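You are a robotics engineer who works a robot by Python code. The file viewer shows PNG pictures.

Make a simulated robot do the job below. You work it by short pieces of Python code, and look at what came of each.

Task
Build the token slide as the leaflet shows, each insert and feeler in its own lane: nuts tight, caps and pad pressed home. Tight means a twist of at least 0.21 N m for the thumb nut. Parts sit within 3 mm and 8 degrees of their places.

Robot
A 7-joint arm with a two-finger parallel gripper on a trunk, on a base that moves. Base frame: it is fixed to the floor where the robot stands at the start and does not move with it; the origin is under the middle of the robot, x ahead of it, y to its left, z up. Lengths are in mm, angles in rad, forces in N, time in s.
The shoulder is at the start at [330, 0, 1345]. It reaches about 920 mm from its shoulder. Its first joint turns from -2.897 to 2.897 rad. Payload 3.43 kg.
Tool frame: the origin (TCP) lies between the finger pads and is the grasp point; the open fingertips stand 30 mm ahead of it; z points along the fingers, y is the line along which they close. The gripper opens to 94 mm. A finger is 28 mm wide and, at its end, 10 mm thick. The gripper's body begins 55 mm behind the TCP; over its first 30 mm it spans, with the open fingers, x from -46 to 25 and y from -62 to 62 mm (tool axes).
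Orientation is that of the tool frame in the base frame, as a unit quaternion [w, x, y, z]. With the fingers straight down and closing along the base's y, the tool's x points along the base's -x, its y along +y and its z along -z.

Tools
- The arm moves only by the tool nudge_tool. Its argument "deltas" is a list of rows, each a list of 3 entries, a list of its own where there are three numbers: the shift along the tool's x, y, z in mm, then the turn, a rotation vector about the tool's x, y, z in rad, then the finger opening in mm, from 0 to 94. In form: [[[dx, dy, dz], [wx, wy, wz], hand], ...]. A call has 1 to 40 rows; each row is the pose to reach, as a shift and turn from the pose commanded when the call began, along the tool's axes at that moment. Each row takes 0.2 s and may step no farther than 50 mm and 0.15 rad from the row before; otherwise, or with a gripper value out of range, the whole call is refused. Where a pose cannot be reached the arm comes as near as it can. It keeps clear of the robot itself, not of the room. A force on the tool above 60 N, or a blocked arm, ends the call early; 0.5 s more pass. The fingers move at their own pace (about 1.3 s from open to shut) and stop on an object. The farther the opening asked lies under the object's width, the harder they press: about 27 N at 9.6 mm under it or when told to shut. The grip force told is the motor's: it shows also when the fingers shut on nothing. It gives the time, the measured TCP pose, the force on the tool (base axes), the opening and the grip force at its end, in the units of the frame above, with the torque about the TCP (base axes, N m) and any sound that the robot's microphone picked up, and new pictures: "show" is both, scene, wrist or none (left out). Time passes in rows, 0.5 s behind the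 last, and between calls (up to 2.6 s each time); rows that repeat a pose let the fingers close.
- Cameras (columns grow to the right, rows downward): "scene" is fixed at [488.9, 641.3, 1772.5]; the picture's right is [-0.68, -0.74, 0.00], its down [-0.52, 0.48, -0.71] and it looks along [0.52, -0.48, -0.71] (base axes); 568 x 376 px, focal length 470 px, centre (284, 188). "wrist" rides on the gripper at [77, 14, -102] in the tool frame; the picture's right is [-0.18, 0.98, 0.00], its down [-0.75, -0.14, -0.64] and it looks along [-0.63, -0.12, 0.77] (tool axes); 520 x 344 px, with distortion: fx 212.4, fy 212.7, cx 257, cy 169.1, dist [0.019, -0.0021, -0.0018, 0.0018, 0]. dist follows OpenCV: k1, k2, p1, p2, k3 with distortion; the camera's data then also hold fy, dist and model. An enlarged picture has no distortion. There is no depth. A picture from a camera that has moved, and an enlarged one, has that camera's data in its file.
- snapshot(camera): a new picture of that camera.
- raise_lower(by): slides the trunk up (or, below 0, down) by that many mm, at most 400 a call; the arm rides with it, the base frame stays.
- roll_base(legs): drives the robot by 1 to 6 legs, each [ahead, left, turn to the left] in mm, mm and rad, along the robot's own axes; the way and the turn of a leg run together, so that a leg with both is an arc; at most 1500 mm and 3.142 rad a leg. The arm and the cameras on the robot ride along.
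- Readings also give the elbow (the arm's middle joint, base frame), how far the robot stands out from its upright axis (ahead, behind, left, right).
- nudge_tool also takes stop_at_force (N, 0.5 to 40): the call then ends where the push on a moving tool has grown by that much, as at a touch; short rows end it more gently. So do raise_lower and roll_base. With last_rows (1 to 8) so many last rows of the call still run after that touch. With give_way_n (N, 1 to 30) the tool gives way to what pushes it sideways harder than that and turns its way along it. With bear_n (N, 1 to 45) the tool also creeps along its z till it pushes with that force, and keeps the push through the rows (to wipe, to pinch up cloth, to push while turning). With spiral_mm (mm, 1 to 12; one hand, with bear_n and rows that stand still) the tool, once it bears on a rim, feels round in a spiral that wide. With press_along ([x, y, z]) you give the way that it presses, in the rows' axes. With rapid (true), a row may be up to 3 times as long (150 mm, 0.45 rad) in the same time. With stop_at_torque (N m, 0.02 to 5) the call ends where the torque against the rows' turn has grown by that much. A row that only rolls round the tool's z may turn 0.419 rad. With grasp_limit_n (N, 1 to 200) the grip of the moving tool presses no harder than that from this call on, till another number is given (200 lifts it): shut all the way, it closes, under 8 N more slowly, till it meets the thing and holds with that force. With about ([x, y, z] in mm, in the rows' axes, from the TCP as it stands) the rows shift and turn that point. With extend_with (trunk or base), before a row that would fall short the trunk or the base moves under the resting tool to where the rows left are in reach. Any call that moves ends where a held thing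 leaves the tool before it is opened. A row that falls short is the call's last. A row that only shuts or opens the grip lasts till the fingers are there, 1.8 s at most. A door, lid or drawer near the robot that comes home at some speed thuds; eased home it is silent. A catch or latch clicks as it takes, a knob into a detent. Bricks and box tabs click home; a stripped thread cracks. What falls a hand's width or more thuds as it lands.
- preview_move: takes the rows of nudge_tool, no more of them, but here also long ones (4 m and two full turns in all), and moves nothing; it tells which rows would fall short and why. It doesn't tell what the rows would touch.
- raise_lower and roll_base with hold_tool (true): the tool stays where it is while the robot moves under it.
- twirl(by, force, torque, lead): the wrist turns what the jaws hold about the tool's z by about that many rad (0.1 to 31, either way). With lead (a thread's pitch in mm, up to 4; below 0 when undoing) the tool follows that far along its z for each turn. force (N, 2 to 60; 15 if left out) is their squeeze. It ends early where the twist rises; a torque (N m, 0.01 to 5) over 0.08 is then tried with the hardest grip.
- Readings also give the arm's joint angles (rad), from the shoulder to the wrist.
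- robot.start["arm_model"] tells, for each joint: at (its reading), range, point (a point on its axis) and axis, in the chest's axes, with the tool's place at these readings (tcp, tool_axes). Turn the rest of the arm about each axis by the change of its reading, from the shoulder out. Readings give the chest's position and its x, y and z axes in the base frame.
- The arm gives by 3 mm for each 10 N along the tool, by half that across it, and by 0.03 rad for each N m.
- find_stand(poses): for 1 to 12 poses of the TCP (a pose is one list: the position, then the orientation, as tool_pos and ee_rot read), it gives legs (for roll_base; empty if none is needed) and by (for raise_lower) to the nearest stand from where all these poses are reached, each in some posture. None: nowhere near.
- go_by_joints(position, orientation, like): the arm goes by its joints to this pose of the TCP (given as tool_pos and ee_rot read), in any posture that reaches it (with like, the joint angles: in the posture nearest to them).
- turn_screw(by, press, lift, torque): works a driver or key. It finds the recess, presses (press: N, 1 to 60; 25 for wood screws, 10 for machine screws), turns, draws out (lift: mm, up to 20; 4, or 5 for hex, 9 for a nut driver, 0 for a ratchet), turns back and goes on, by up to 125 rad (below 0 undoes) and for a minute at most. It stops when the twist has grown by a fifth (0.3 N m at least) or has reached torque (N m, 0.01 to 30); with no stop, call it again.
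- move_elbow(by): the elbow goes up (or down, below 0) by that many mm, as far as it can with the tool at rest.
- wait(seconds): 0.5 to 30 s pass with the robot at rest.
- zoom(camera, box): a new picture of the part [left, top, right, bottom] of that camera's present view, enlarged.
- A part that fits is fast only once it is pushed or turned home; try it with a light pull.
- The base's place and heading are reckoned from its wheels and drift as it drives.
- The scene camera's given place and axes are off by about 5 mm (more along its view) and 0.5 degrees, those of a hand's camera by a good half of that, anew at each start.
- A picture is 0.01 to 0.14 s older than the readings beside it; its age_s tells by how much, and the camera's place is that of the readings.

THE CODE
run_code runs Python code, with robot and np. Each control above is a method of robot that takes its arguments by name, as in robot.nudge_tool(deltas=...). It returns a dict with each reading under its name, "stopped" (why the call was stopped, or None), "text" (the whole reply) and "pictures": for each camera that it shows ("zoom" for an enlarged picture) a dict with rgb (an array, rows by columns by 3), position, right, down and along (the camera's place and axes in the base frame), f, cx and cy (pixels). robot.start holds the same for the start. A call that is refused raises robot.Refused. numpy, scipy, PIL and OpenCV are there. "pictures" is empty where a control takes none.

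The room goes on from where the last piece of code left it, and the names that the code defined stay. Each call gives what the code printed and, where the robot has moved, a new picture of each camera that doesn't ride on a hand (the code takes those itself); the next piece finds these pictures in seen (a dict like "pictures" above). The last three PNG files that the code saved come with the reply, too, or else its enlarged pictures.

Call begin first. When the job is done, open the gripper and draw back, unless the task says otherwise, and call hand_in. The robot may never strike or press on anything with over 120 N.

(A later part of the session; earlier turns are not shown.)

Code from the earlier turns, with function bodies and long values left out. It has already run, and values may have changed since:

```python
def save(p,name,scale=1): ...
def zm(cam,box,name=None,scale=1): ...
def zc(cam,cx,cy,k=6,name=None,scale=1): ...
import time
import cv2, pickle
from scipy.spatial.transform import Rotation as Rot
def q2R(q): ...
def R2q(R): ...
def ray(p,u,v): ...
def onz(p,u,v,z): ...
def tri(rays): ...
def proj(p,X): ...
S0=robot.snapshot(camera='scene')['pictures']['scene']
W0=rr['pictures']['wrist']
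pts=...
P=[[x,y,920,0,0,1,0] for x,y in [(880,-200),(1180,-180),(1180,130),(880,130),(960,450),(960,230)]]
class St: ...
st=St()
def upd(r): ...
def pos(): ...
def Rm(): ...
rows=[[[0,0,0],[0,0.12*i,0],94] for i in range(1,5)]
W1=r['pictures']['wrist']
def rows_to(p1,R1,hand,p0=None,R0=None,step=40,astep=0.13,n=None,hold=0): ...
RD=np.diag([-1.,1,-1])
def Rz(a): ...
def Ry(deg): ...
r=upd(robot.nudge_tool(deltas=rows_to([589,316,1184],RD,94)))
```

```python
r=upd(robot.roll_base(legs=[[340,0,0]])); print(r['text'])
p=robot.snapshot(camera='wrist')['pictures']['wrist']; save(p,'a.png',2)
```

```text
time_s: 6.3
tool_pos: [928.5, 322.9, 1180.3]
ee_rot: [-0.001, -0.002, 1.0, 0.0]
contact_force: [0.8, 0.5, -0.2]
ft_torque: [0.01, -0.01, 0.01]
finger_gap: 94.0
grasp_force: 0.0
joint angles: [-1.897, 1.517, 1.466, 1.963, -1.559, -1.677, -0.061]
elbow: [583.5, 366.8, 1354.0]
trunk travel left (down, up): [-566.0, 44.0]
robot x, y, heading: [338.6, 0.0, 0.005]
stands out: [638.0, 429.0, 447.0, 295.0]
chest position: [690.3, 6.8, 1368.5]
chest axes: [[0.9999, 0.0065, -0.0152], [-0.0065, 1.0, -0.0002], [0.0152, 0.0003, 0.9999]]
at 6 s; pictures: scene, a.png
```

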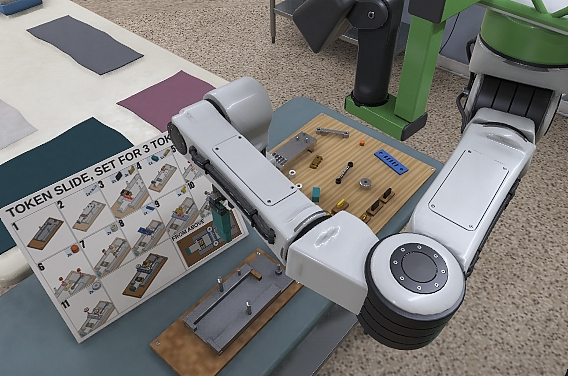

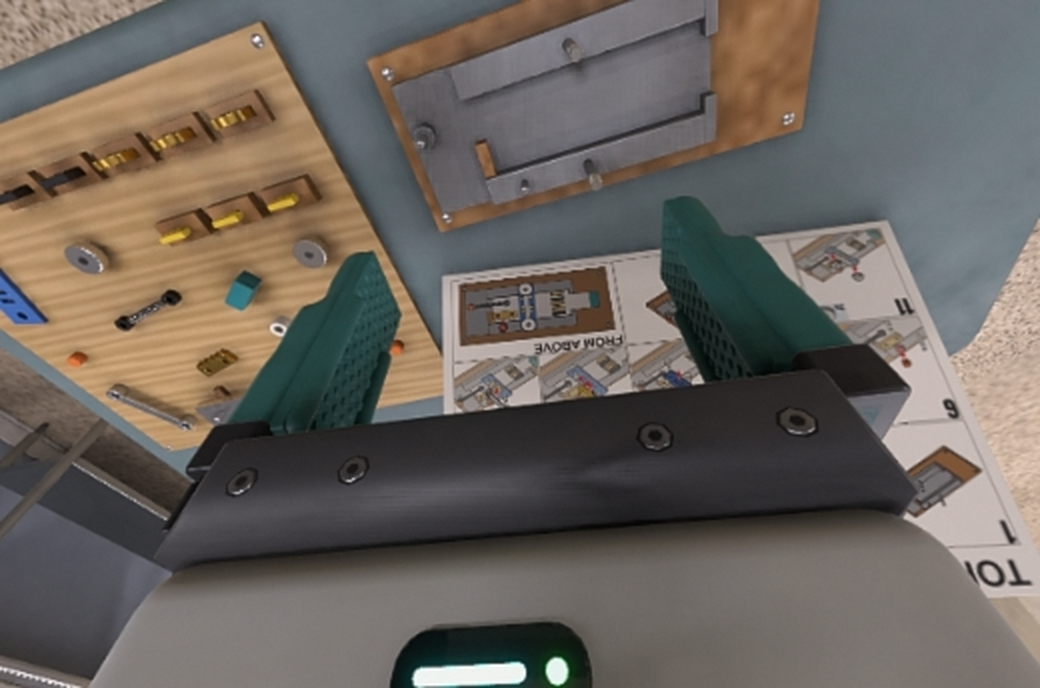

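```python
print(onz(W1,10,98,0),onz(W1,140,52,0),onz(W1,278,1,0))
for i in range(3):
    r=upd(robot.wait(seconds=1.5)); print(r['tool_pos'],r['ee_rot'],r['chest position'],r['chest axes'],r['robot x, y, heading'],r['contact_force'])
p=robot.snapshot(camera='wrist')['pictures']['wrist']; print({k:v for k,v in p.items() if k!='rgb'}); print(repr(p['right'].tolist()),p['position'].tolist())
print(r.keys())
```

```text
[  367.244 -1246.93      0.   ] [ 273.858 -351.074    0.   ] [193.423 425.829   0.   ]
[928.1, 322.7, 1179.6] [-0.001, -0.002, 1.0, 0.0] [689.8, 6.8, 1368.5] [[0.9999, 0.0066, -0.0151], [-0.0066, 1.0, -0.0002], [0.0151, 0.0003, 0.9999]] [338.2, 0.0, 0.005] [-0.5, -0.3, 0.7]
[928.2, 322.7, 1179.6] [-0.001, -0.002, 1.0, 0.0] [689.8, 6.8, 1368.5] [[0.9999, 0.0066, -0.0151], [-0.0066, 1.0, -0.0002], [0.0151, 0.0003, 0.9999]] [338.2, 0.0, 0.005] [0.7, -0.7, 0.2]
[928.2, 322.7, 1179.6] [-0.001, -0.002, 1.0, 0.0] [689.8, 6.8, 1368.5] [[0.9999, 0.0066, -0.0151], [-0.0066, 1.0, -0.0002], [0.0151, 0.0003, 0.9999]] [338.2, 0.0, 0.005] [-0.6, 0.1, 0.4]
{'position': array([ 851.7,  334.6, 1282.8]), 'right': array([ 0.179,  0.984, -0.001]), 'down': array([ 0.757, -0.137,  0.639]), 'along': array([ 0.628, -0.115, -0.769]), 'f': 212.4, 'cx': 257.0, 'cy': 169.1, 'fy': 212.7, 'dist': array([ 0.019, -0.002, -0.002,  0.002,  0.   ]), 'model': 'radial', 'age_s': 0.052}
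[0.1788, 0.9839, -0.0013] [851.7, 334.6, 1282.8]
dict_keys(['stopped', 'text', 'time_s', 'tool_pos', 'ee_rot', 'contact_force', 'mean force', 'ft_torque', 'finger_gap', 'grasp_force', 'joint angles', 'elbow', 'trunk travel left (down, up)', 'robot x, y, heading', 'stands out', 'chest position', 'chest axes', 'pictures'])
at 11 s; pictures: scene
```

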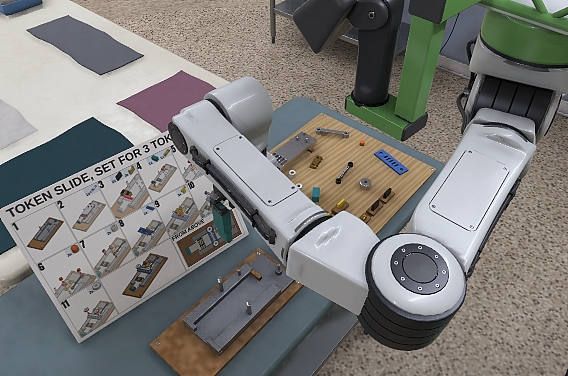

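```python
W=W0
RCT=RD.T@np.c_[W0['right'],W0['down'],W0['along']]
U,_,Vt=np.linalg.svd(RCT); RCT=U@Vt
print(RCT, RD.T@(W0['position']-np.array([588.9,316.3,1184.0])))
def brief(r):
    keys=['time_s','tool_pos','ee_rot','contact_force','ft_torque','finger_gap','grasp_force']
    s=' '.join(f"{k}={r[k]}" for k in keys if k in r)
    known=('time_s','tool_pos','ee_rot','contact_force','ft_torque','finger_gap','grasp_force','joint angles','elbow','trunk travel','robot x','stands out','chest','joints allow')
    ex=[l for l in r['text'].split('\n') if not l.startswith(known)]
    print(s,'| stopped:',r['stopped'] if r['stopped'] else '',ex if ex else '')
def move(p,R,hand,step=40,astep=0.13,check=True,quiet=True,hold=0,**kw):
    rows=rows_to(p,R,hand,step=step,astep=astep,hold=hold)
    if check:
        t=robot.preview_move(deltas=rows)['text']
        if 'would fall short' in t and 'none' not in t.split('\n')[0][:30]:
            print('PREVIEW:',t); raise RuntimeError('short')
    r=upd(robot.nudge_tool(deltas=rows,**kw))
    if not quiet or r['stopped']: brief(r)
    return r
print(robot.preview_move(deltas=rows_to([1000,0,1100],RD,94))['text'])
```

```text
[[-0.182 -0.755 -0.63 ]
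 [ 0.983 -0.14  -0.117]
 [-0.    -0.641  0.767]] [  76.8   13.1 -100.9]
every row is in reach
at 11 s; pictures: scene
```

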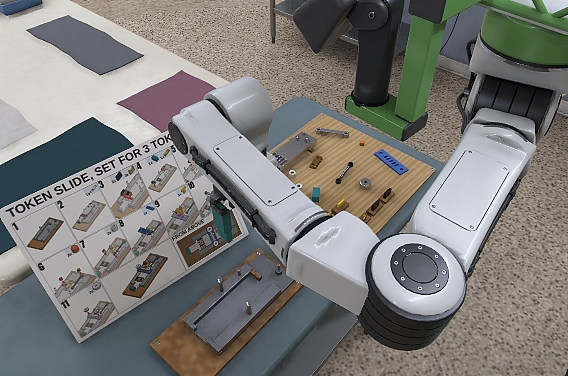

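```python
def move(p,R,hand,step=40,astep=0.13,check=True,quiet=True,hold=0,**kw):
    rows=rows_to(p,R,hand,step=step,astep=astep,hold=hold)
    if check:
        t=robot.preview_move(deltas=rows)['text']
        if not t.startswith('every row is in reach'):
            print('PREVIEW:',t); raise RuntimeError('short')
    r=upd(robot.nudge_tool(deltas=rows,**kw))
    if not quiet or r['stopped']: brief(r)
    return r
r=move([1000,100,1180],RD,94,quiet=False)
r=move([1060,0,1060],RD,94,quiet=False); print(r['text'])
t=time.time()
z=zm('wrist',[130,0,390,172],'a.png',2); print(time.time()-t,z['rgb'].shape,{k:v for k,v in z.items() if k!='rgb'})
t=time.time()
z=zm('wrist',[0,0,174,115],'b.png',2); print(time.time()-t,z['rgb'].shape,{k:v for k,v in z.items() if k!='rgb'})
t=time.time()
z=zm('wrist',[200,50,287,107],'c.png',2); print(time.time()-t,z['rgb'].shape,{k:v for k,v in z.items() if k!='rgb'})
```

```text
time_s=13.2 tool_pos=[998.6, 101.5, 1184.1] ee_rot=[-0.001, -0.002, 1.0, 0.0] contact_force=[0.3, 0.6, -0.8] ft_torque=[0.02, -0.05, 0.0] finger_gap=94.0 grasp_force=0.1 | stopped:  
time_s=14.7 tool_pos=[1059.2, 0.8, 1059.5] ee_rot=[-0.001, 0.001, 1.0, -0.001] contact_force=[0.9, -0.4, 0.6] ft_torque=[0.0, -0.02, 0.0] finger_gap=94.0 grasp_force=0.0 | stopped:  
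time_s: 14.7
tool_pos: [1059.2, 0.8, 1059.5]
ee_rot: [-0.001, 0.001, 1.0, -0.001]
contact_force: [0.9, -0.4, 0.6]
ft_torque: [0.0, -0.02, 0.0]
finger_gap: 94.0
grasp_force: 0.0
joint angles: [-1.025, 1.295, 1.644, 2.023, -1.281, -1.62, -0.991]
elbow: [885.3, 290.8, 1268.1]
joints allow a turn about the tool's z of: [1.92, -2.094]
trunk travel left (down, up): [-566.0, 44.0]
robot x, y, heading: [338.2, 0.0, 0.005]
stands out: [822.0, 429.0, 362.0, 295.0]
chest position: [689.8, 5.8, 1366.2]
chest axes: [[0.9999, 0.0067, -0.0151], [-0.0067, 1.0, -0.0002], [0.0151, 0.0003, 0.9999]]
0.9508705139160156 (347, 520, 3) {'position': array([ 981.8,   14.2, 1163.2]), 'right': array([ 0.187,  0.982, -0.002]), 'down': array([ 0.754, -0.142,  0.641]), 'along': array([ 0.629, -0.121, -0.768]), 'f': 427.7, 'cx': 254.8, 'cy': 337.7, 'age_s': 0.021}
0.7489109039306641 (347, 520, 3) {'position': array([ 981.8,   14.2, 1163.2]), 'right': array([ 0.187,  0.982, -0.002]), 'down': array([ 0.754, -0.142,  0.641]), 'along': array([ 0.629, -0.121, -0.768]), 'f': 647.7, 'cx': 769.9, 'cy': 506.4, 'age_s': 0.021}
0.8825271129608154 (347, 520, 3) {'position': array([ 981.8,   14.2, 1163.2]), 'right': array([ 0.187,  0.982, -0.002]), 'down': array([ 0.754, -0.142,  0.641]), 'along': array([ 0.629, -0.121, -0.768]), 'f': 1273.2, 'cx': 340.9, 'cy': 711.7, 'age_s': 0.021}
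at 15 s; pictures: scene, a.png, b.png, c.png
```

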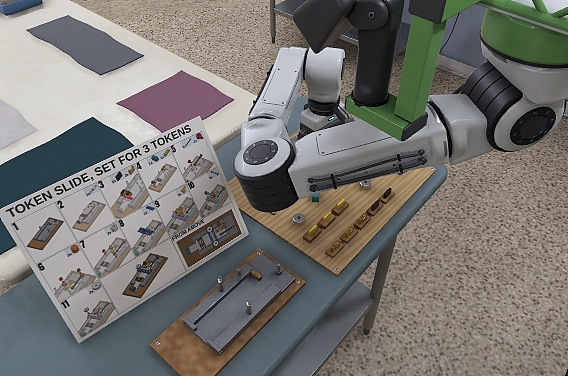

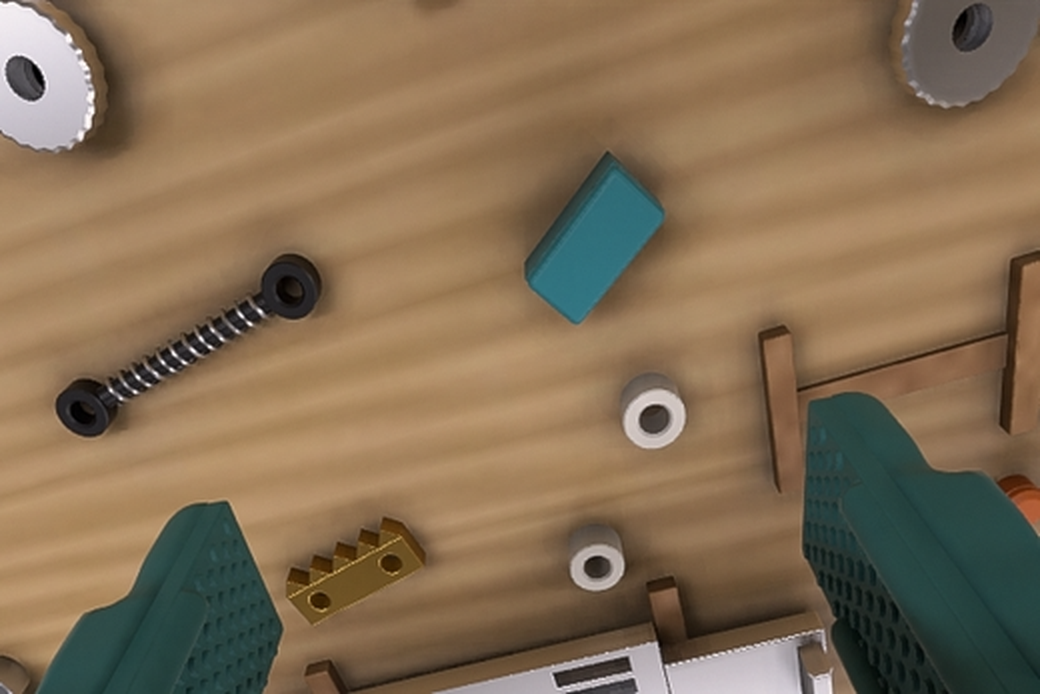

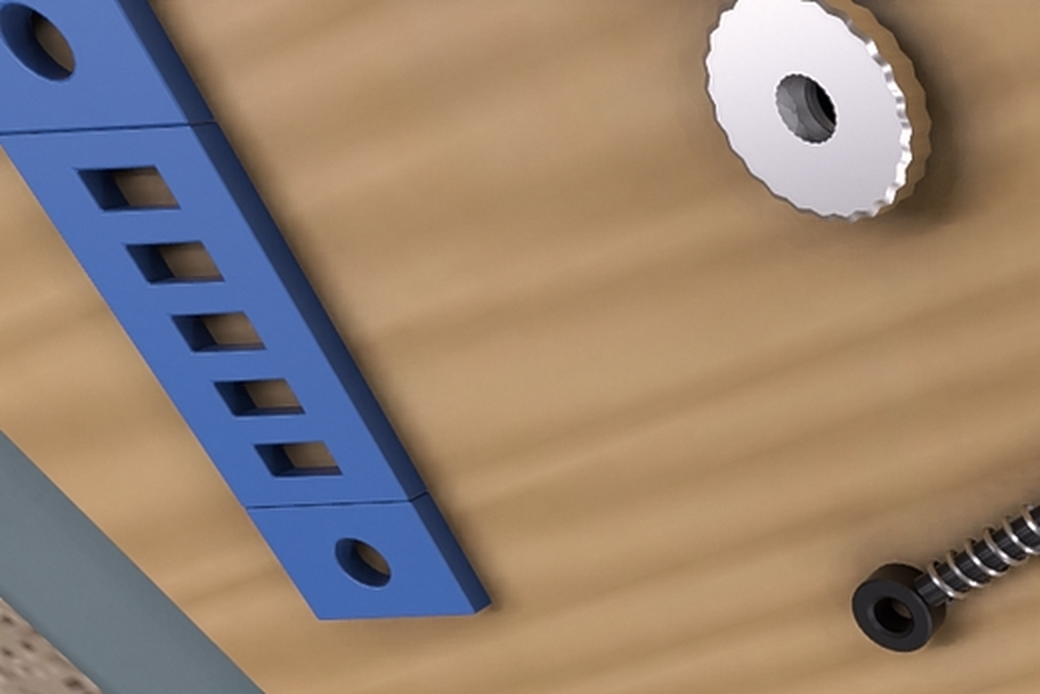

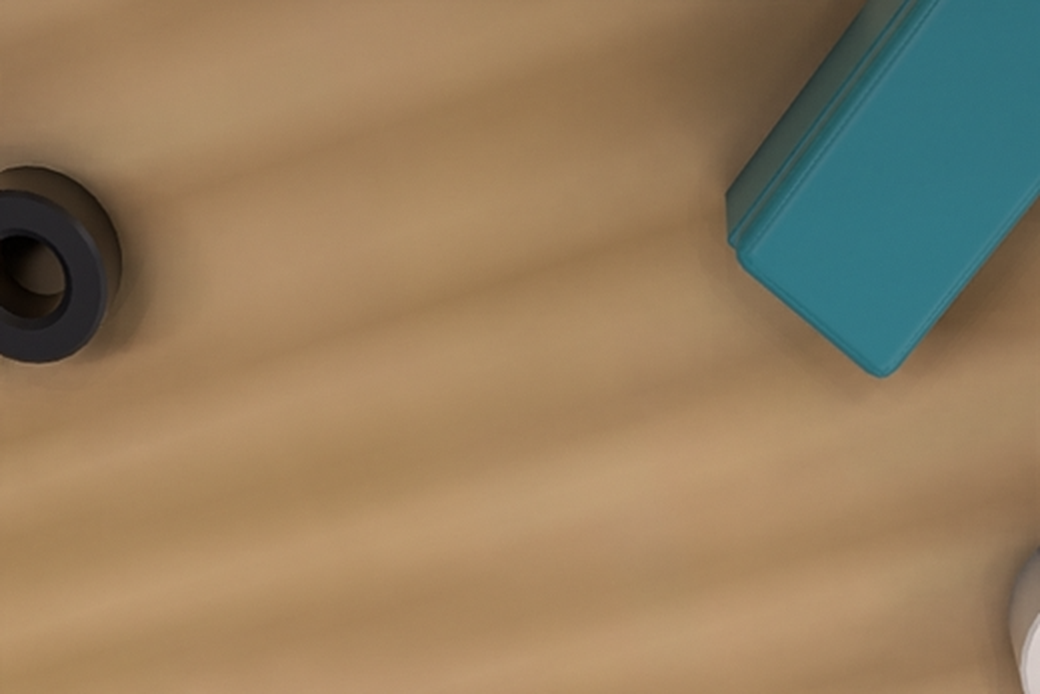

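```python
def ortho(M):
    U,_,Vt=np.linalg.svd(M); return U@Vt
class View: pass
VIEWS={}
def mosaic(name=None,box=(0,0,520,230),k=3,cam='wrist'):
    W,H=(568,376) if cam=='scene' else (520,344)
    tw,th=W/k,H/k
    nx=max(1,int(np.ceil((box[2]-box[0]-4)/(tw-4)))); ny=max(1,int(np.ceil((box[3]-box[1]-4)/(th-4))))
    xs=np.linspace(box[0],box[2]-tw,nx) if nx>1 else [min(max((box[0]+box[2]-tw)/2,0),W-tw)]
    ys=np.linspace(box[1],box[3]-th,ny) if ny>1 else [min(max((box[1]+box[3]-th)/2,0),H-th)]
    tiles=[zm(cam,[x,y,x+tw,y+th]) for y in ys for x in xs]
    F=(212.4 if cam=='wrist' else 470.4)*k
    ext=np.array([[-t['cx']/t['f'],-t['cy']/t['f'],(t['rgb'].shape[1]-t['cx'])/t['f'],(t['rgb'].shape[0]-t['cy'])/t['f']] for t in tiles])*F
    x0,y0=np.floor(ext[:,:2].min(0)); x1,y1=np.ceil(ext[:,2:].max(0))
    w,h=int(x1-x0),int(y1-y0)
    acc=np.zeros((h,w,3),np.float32); ws=np.zeros((h,w),np.float32)
    cx,cy=-x0-0.5,-y0-0.5   # array index of the optical axis
    for t in tiles:
        s=F/t['f']; A=np.array([[s,0,cx-s*(t['cx']-0.5)],[0,s,cy-s*(t['cy']-0.5)]])
        hh,ww=t['rgb'].shape[:2]
        wt=np.minimum.outer(np.minimum(np.arange(hh)+.01,np.arange(hh)[::-1]+.01),np.minimum(np.arange(ww)+.01,np.arange(ww)[::-1]+.01)).astype(np.float32)
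        wi=cv2.warpAffine(wt,A,(w,h),flags=cv2.INTER_LINEAR)
        acc+=cv2.warpAffine(t['rgb'].astype(np.float32),A,(w,h),flags=cv2.INTER_CUBIC,borderMode=cv2.BORDER_REPLICATE)*wi[...,None]; ws+=wi
    v=View(); v.img=np.clip(acc/np.maximum(ws,1e-6)[...,None],0,255).astype(np.uint8); v.valid=ws>0.5
    v.F=F; v.cx=cx; v.cy=cy; t=tiles[0]; v.cam=cam
    v.R0=ortho(np.c_[t['right'],t['down'],t['along']]); v.p0=np.array(t['position'],float)
    v.R=v.R0.copy(); v.p=v.p0.copy(); v.r={k_:x for k_,x in st.r.items() if k_ not in('pictures',)}
    v.name=name
    if name: VIEWS[name]=v
    return v
a=mosaic(box=(200,30,373,145),k=3); b=mosaic(box=(260,60,347,117),k=6)
# compare
s=a.F/b.F; A=np.array([[1/s,0,b.cx-a.cx/s],[0,1/s,b.cy-a.cy/s]])
aw=cv2.warpAffine(a.img,A,b.img.shape[1::-1],flags=cv2.INTER_CUBIC)
g=lambda im: cv2.GaussianBlur(im[5:-5,5:-5,0].astype(np.float32),(0,0),2)
print(cv2.findTransformECC(g(aw),g(b.img),np.eye(2,3,dtype=np.float32),cv2.MOTION_TRANSLATION))
v=mosaic('t0'); save(v.img,'a.png'); print(v.img.shape)
```

```text
(0.9980106509546143, array([[ 1.   ,  0.   , -0.072],
       [ 0.   ,  1.   , -0.675]], dtype=float32))
(686, 1538, 3)
at 15 s; pictures: a.png
```

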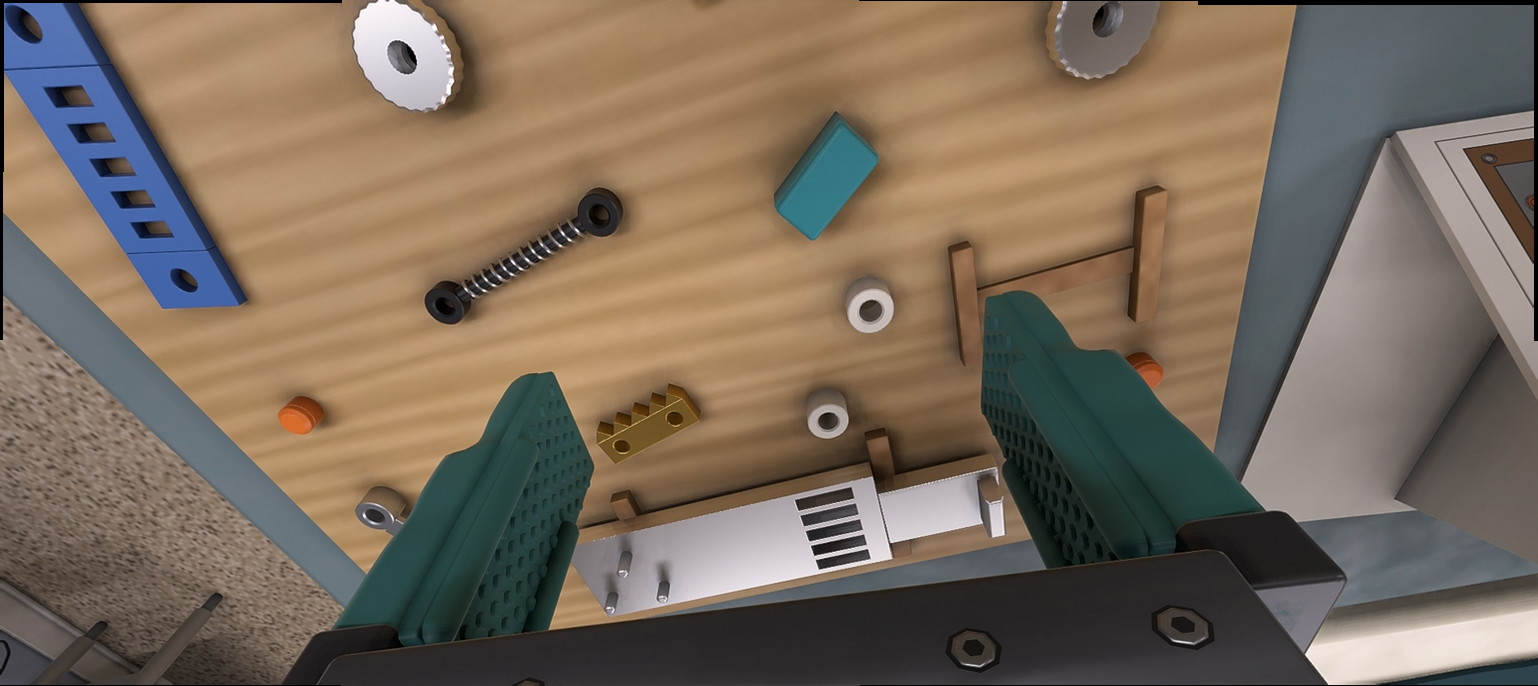

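```python
def survey(name,p,yaw,hand=94,R=None,k=3,box=(0,0,520,230)):
    R=Ry(yaw) if R is None else R
    r=move(p,R,hand,hold=2)
    v=mosaic(name,box=box,k=k); print(name,r['tool_pos'],r['joint angles'],r['elbow'])
    return v
survey('t1',[960,-10,1040],0); survey('t2',[1170,-90,1030],0); survey('t3',[1080,-60,1070],-45)
save(VIEWS['t1'].img,'a.png');save(VIEWS['t2'].img,'b.png');save(VIEWS['t3'].img,'c.png')
```

```text
t1 [958.9, -11.1, 1040.8] [-1.127, 1.241, 1.773, 2.325, -1.173, -1.649, -1.206] [848.4, 305.8, 1241.8]
t2 [1171.8, -89.1, 1028.4] [-0.635, 1.26, 1.569, 1.552, -1.253, -1.564, -0.906] [973.4, 185.5, 1255.5]
t3 [1080.9, -60.8, 1068.9] [-0.82, 1.344, 1.63, 1.939, -1.321, -1.592, -0.333] [942.3, 244.5, 1283.7]
at 20 s; pictures: scene, a.png, b.png, c.png
```

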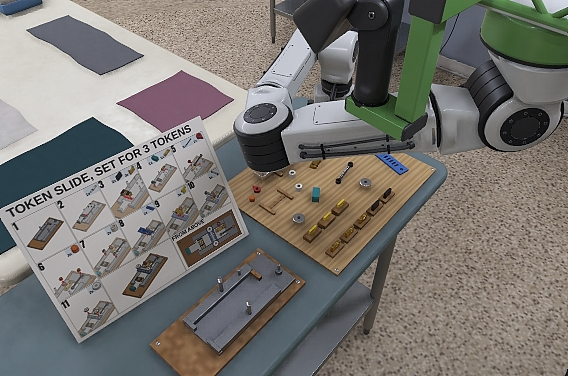

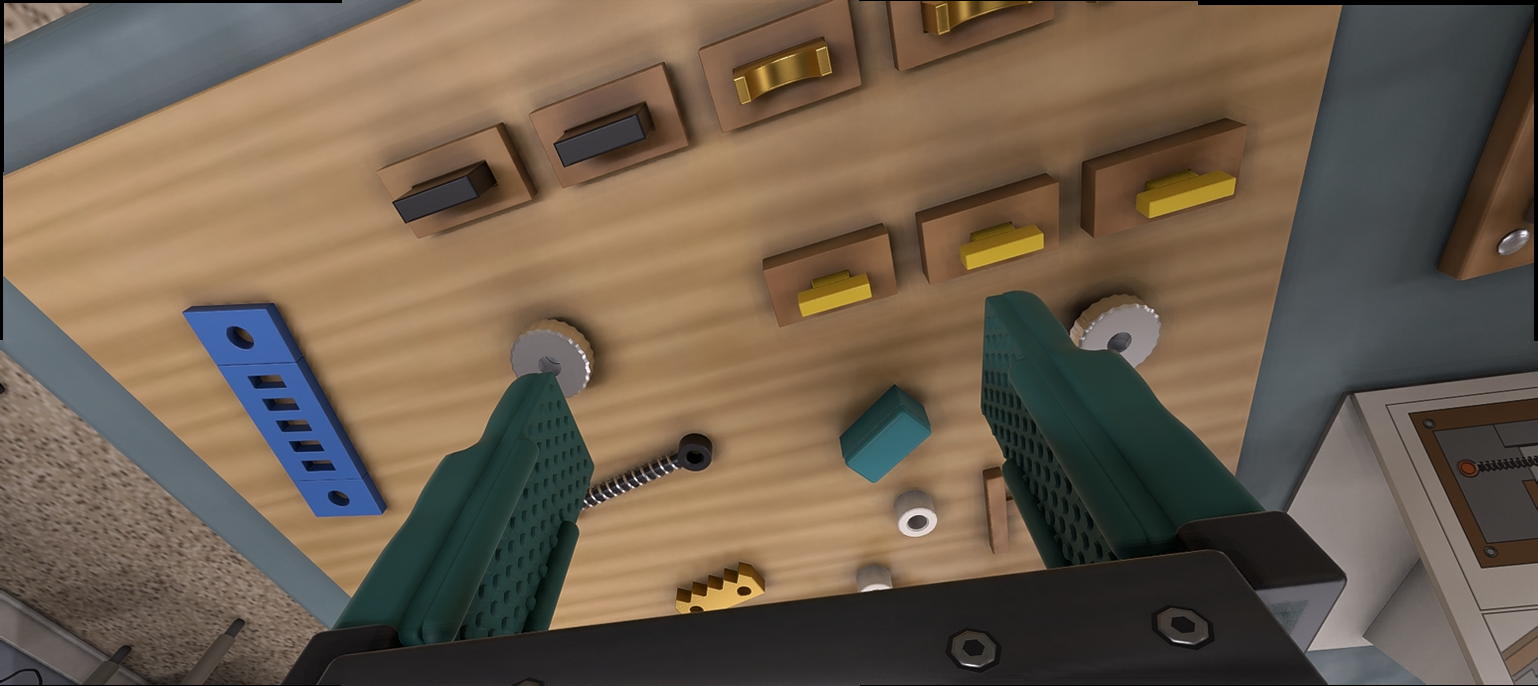

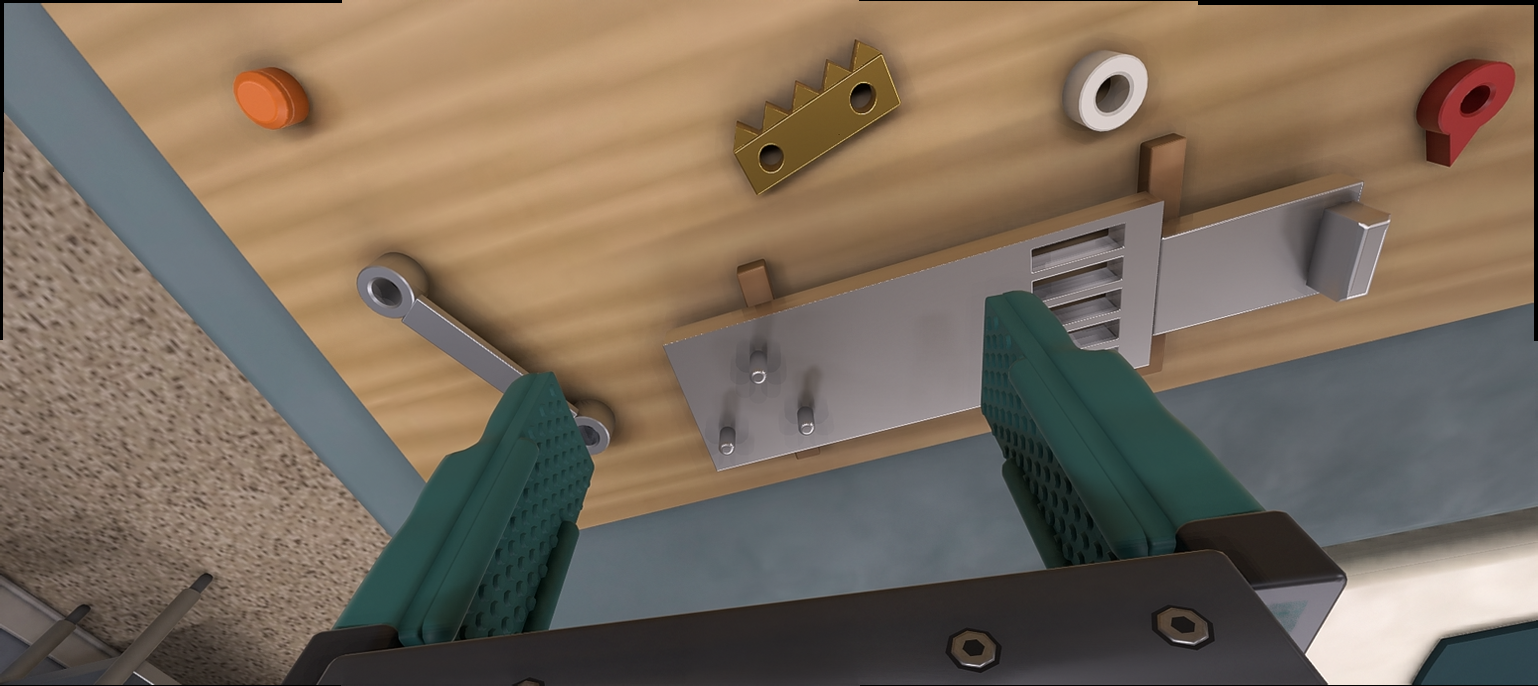

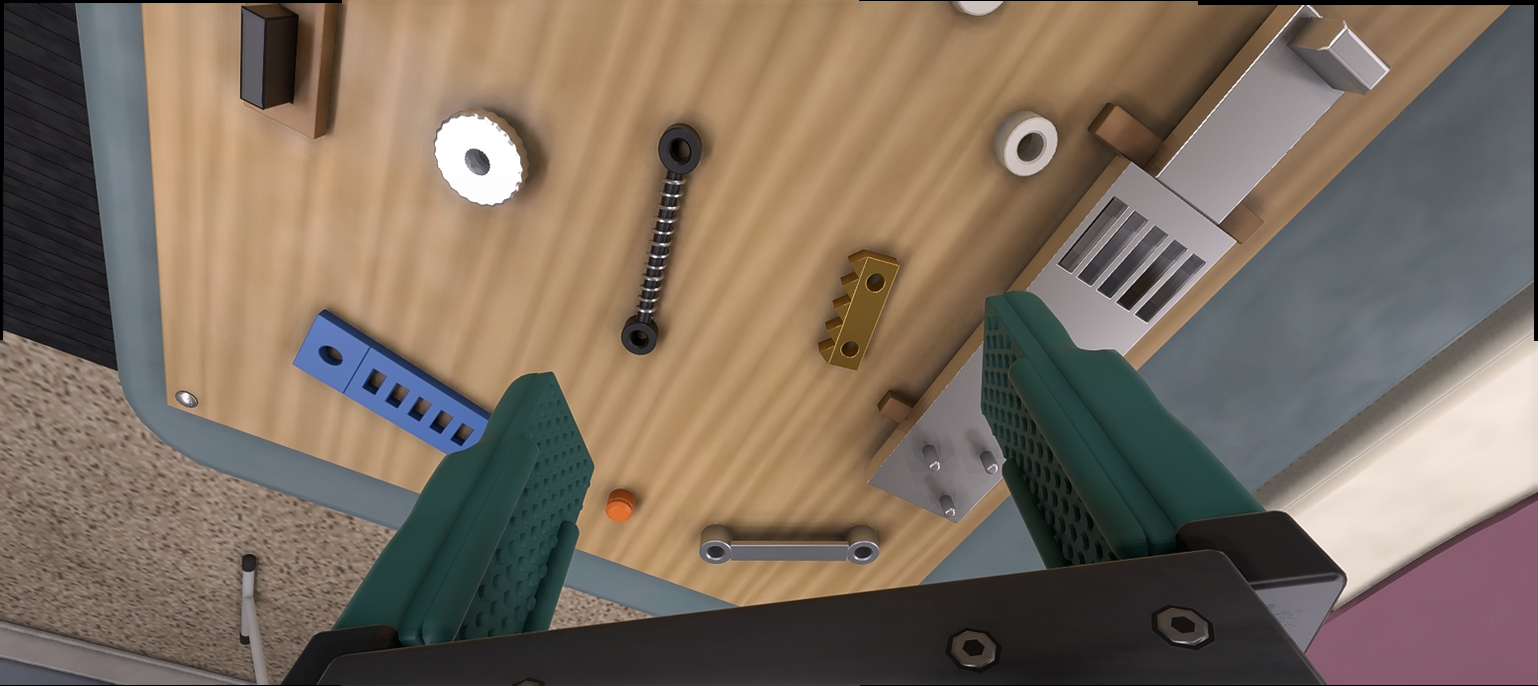

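```python
survey('t4',[1130,20,1070],-96); survey('t5',[1080,-70,1080],-170); move([1080,-70,1080],Ry(-40),94); survey('t6',[1080,-90,1070],80)
save(VIEWS['t4'].img,'a.png');save(VIEWS['t5'].img,'b.png');save(VIEWS['t6'].img,'c.png')
```

```text
t4 [1129.7, 19.1, 1070.0] [-0.944, 1.422, 1.67, 1.78, -1.398, -1.492, 0.827] [914.5, 280.8, 1313.5]
t5 [1080.4, -70.1, 1081.1] [-0.775, 1.503, 1.716, 1.941, -1.438, -1.457, 1.798] [958.0, 238.3, 1336.4]
t6 [1081.3, -91.3, 1069.0] [-0.745, 1.176, 1.489, 1.923, -1.206, -1.77, -2.513] [944.9, 215.0, 1231.1]
at 32 s; pictures: scene, a.png, b.png, c.png
```

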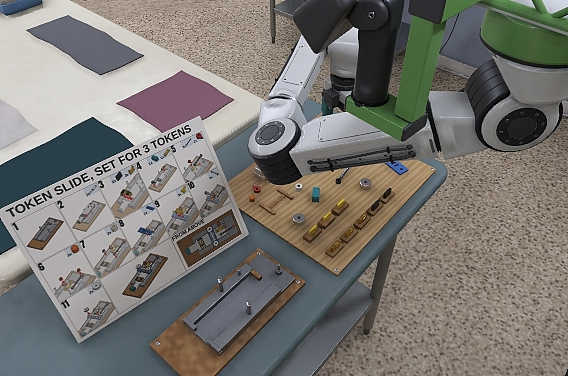

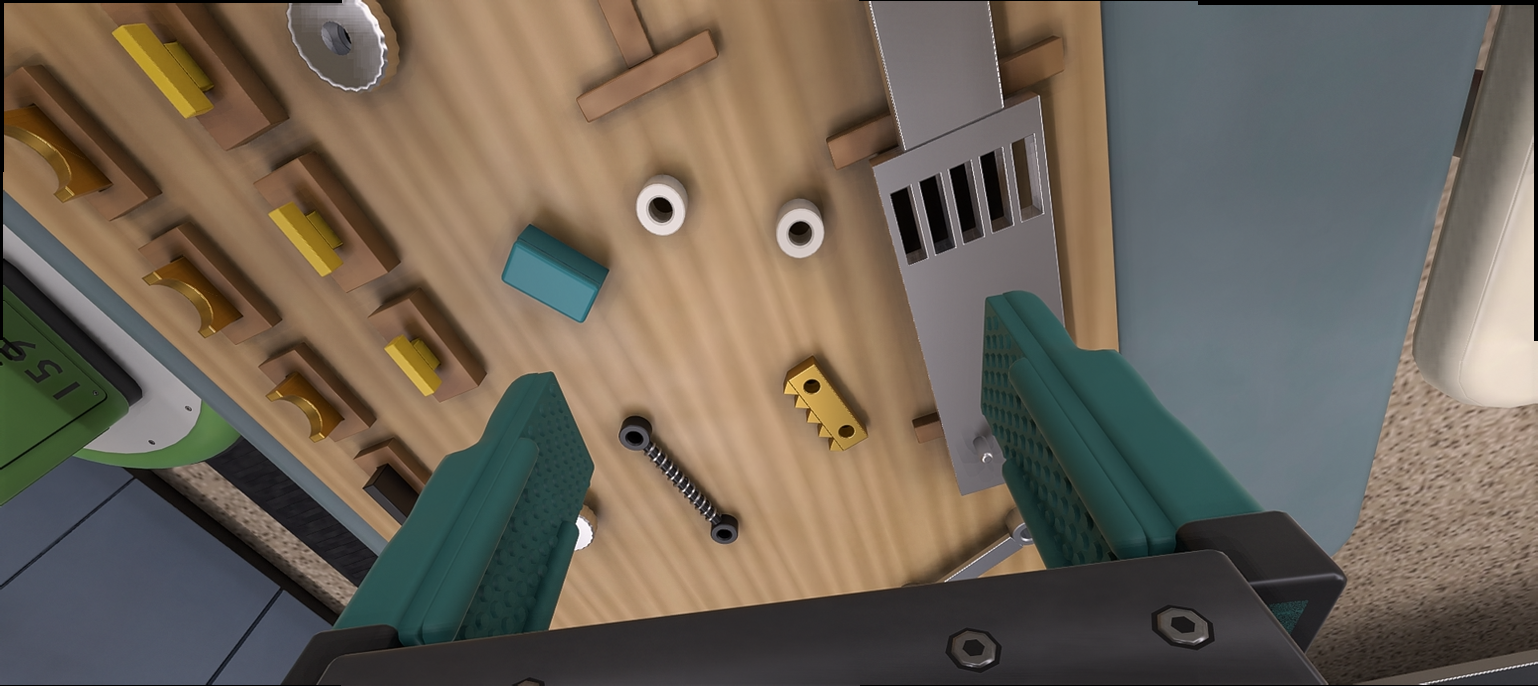

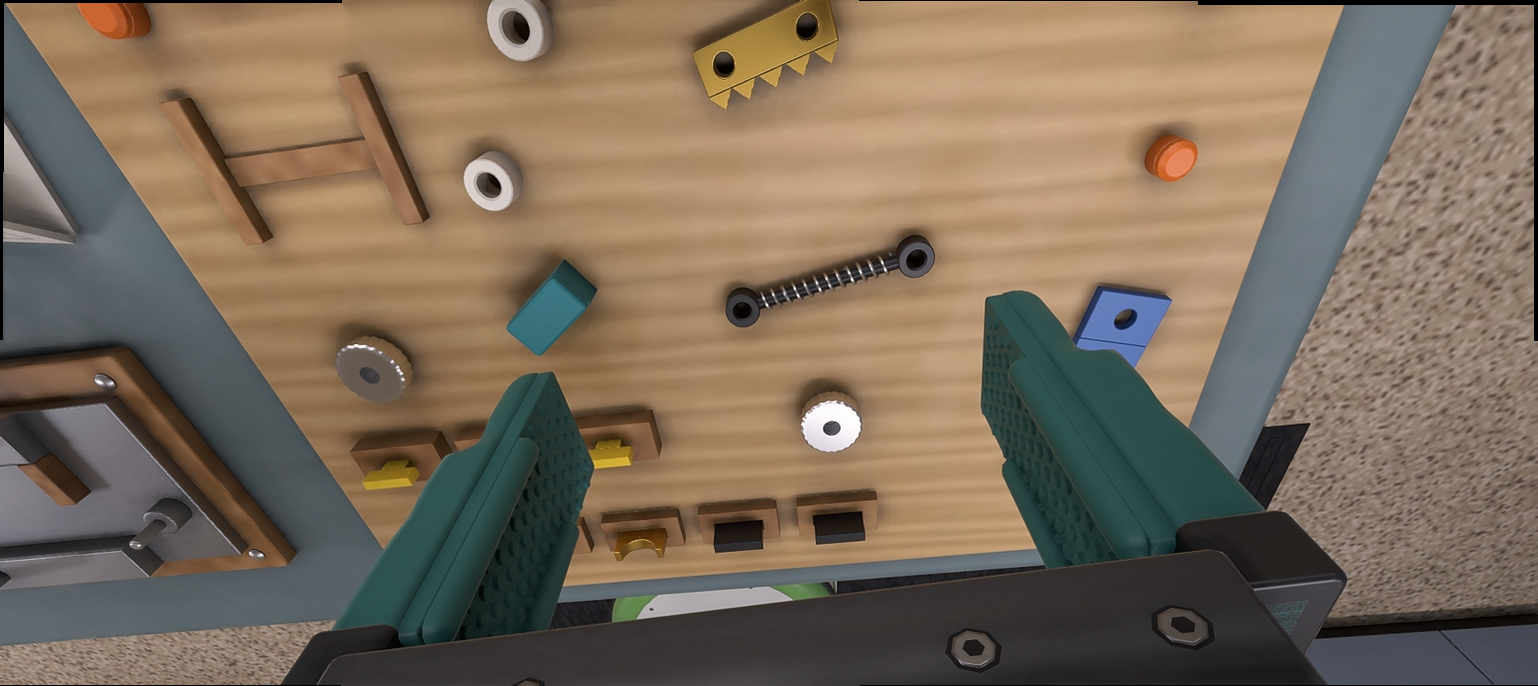

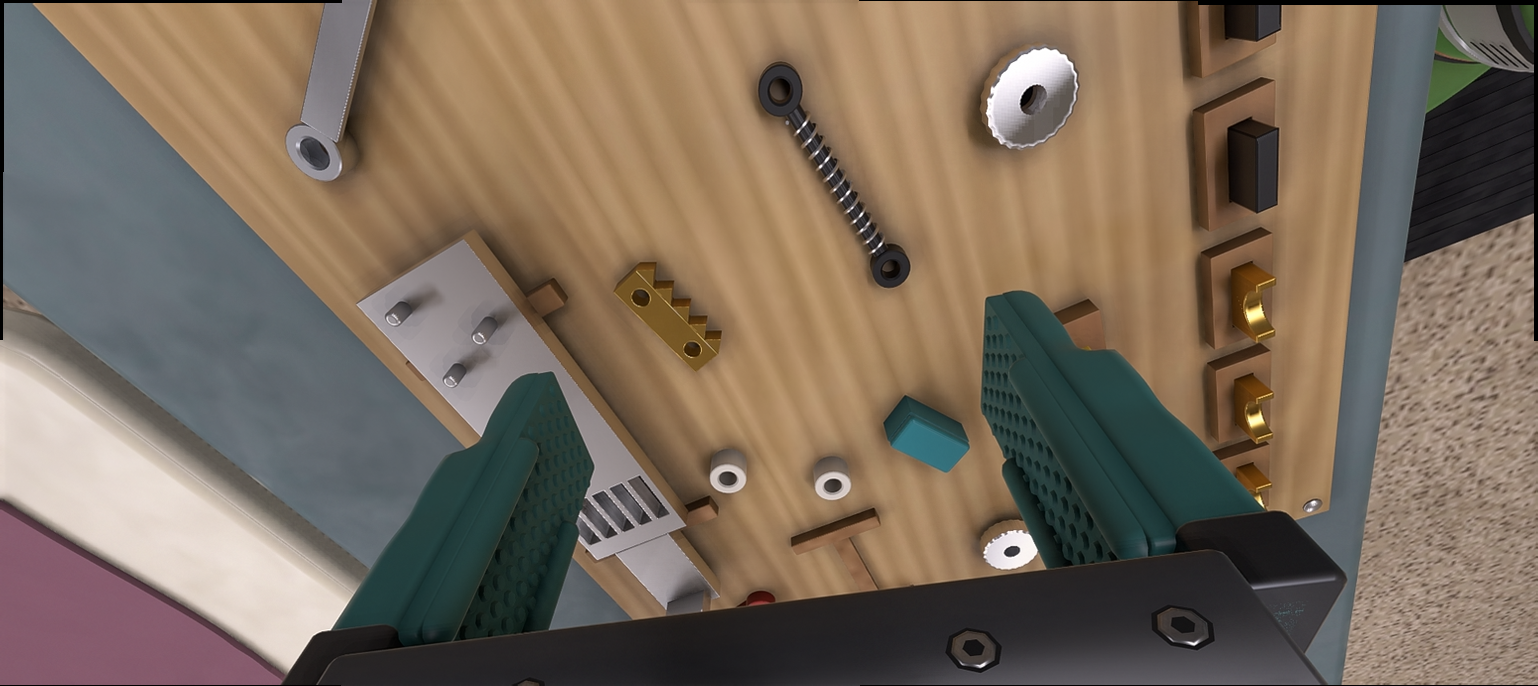

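```python
survey('t7',[960,120,1060],80); survey('b1',[950,290,1040],84); move([950,340,1060],Ry(0),94); survey('b2',[940,350,1040],-6); survey('b3',[960,400,1040],-96)
save(VIEWS['b1'].img,'a.png');save(VIEWS['b2'].img,'b.png');save(VIEWS['b3'].img,'c.png')
```

```text
t7 [959.0, 120.1, 1058.1] [-1.562, 1.223, 1.688, 2.271, -1.218, -1.695, -2.091] [707.8, 352.7, 1239.4]
b1 [950.1, 291.5, 1037.9] [-1.84, 1.299, 1.691, 1.95, -1.272, -1.548, -1.585] [609.2, 356.9, 1266.5]
b2 [940.2, 351.3, 1040.0] [-1.862, 1.435, 1.773, 1.808, -1.388, -1.395, 0.136] [597.9, 366.9, 1311.8]
b3 [958.2, 398.7, 1041.1] [-1.799, 1.494, 1.805, 1.625, -1.48, -1.325, 1.833] [618.1, 372.3, 1331.9]
at 42 s; pictures: scene, a.png, b.png, c.png
```

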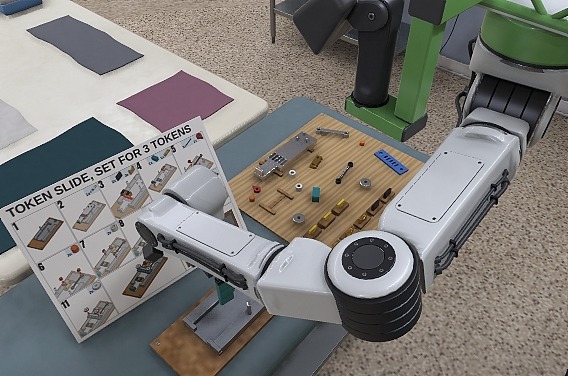

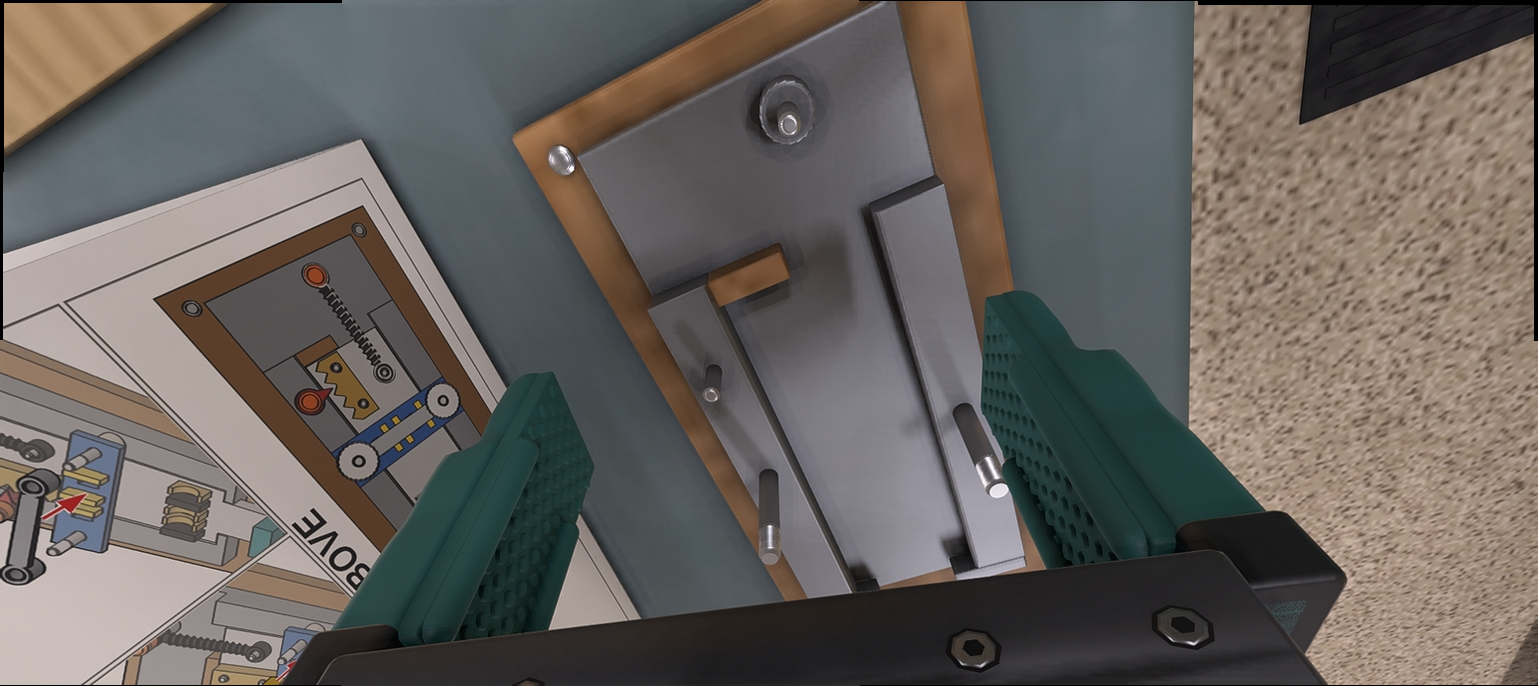

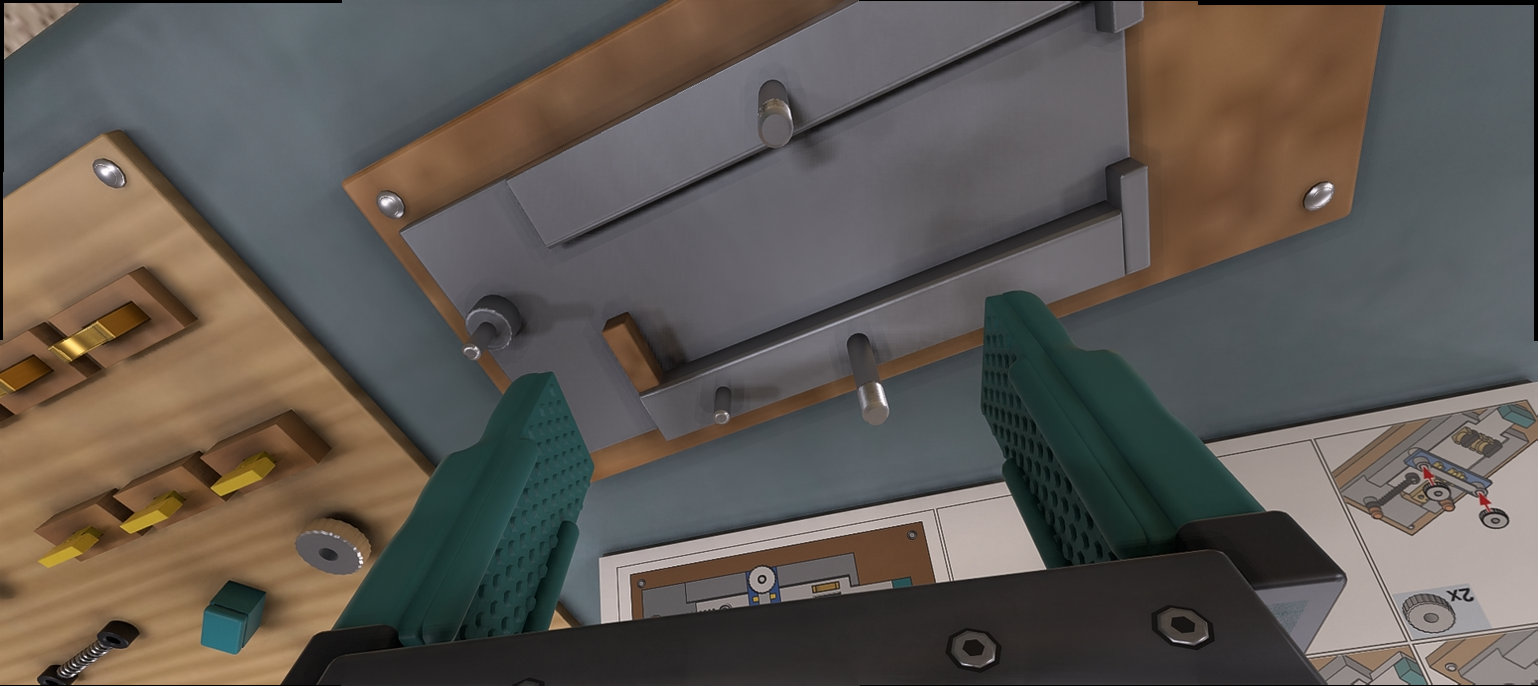

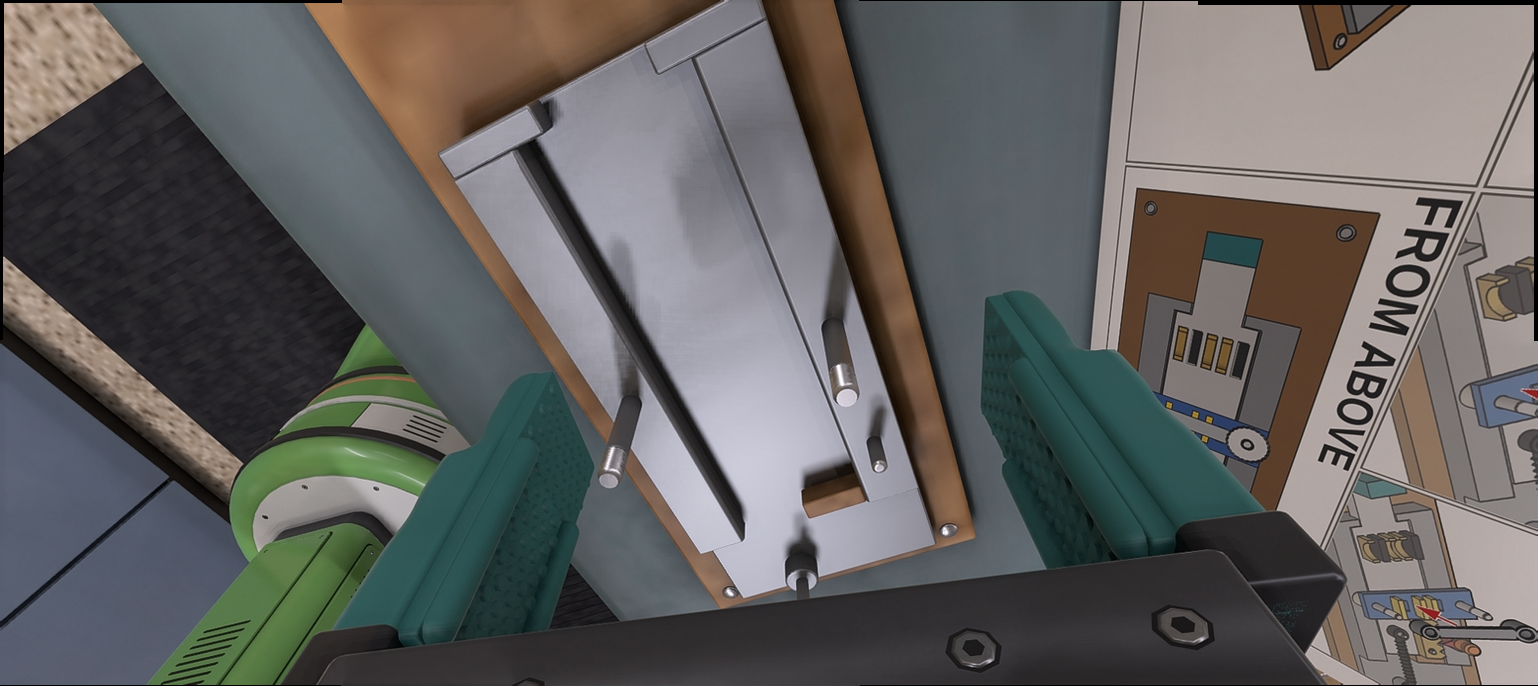

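```python
survey('b4',[915,430,1030],6); survey('b5',[920,250,1040],6); survey('t8',[910,70,1030],-6)
save(VIEWS['b4'].img,'a.png');save(VIEWS['b5'].img,'b.png');save(VIEWS['t8'].img,'c.png')
```

```text
b4 [915.0, 430.5, 1030.2] [-1.908, 1.422, 1.77, 1.587, -1.421, -1.36, 0.192] [580.8, 363.2, 1309.5]
b5 [919.5, 250.8, 1038.4] [-1.869, 1.408, 1.82, 2.11, -1.295, -1.429, -0.377] [592.8, 365.3, 1304.7]
t8 [907.7, 70.1, 1031.5] [-1.52, 1.271, 1.885, 2.426, -1.133, -1.588, -0.831] [721.0, 355.2, 1247.3]
at 49 s; pictures: scene, a.png, b.png, c.png
```

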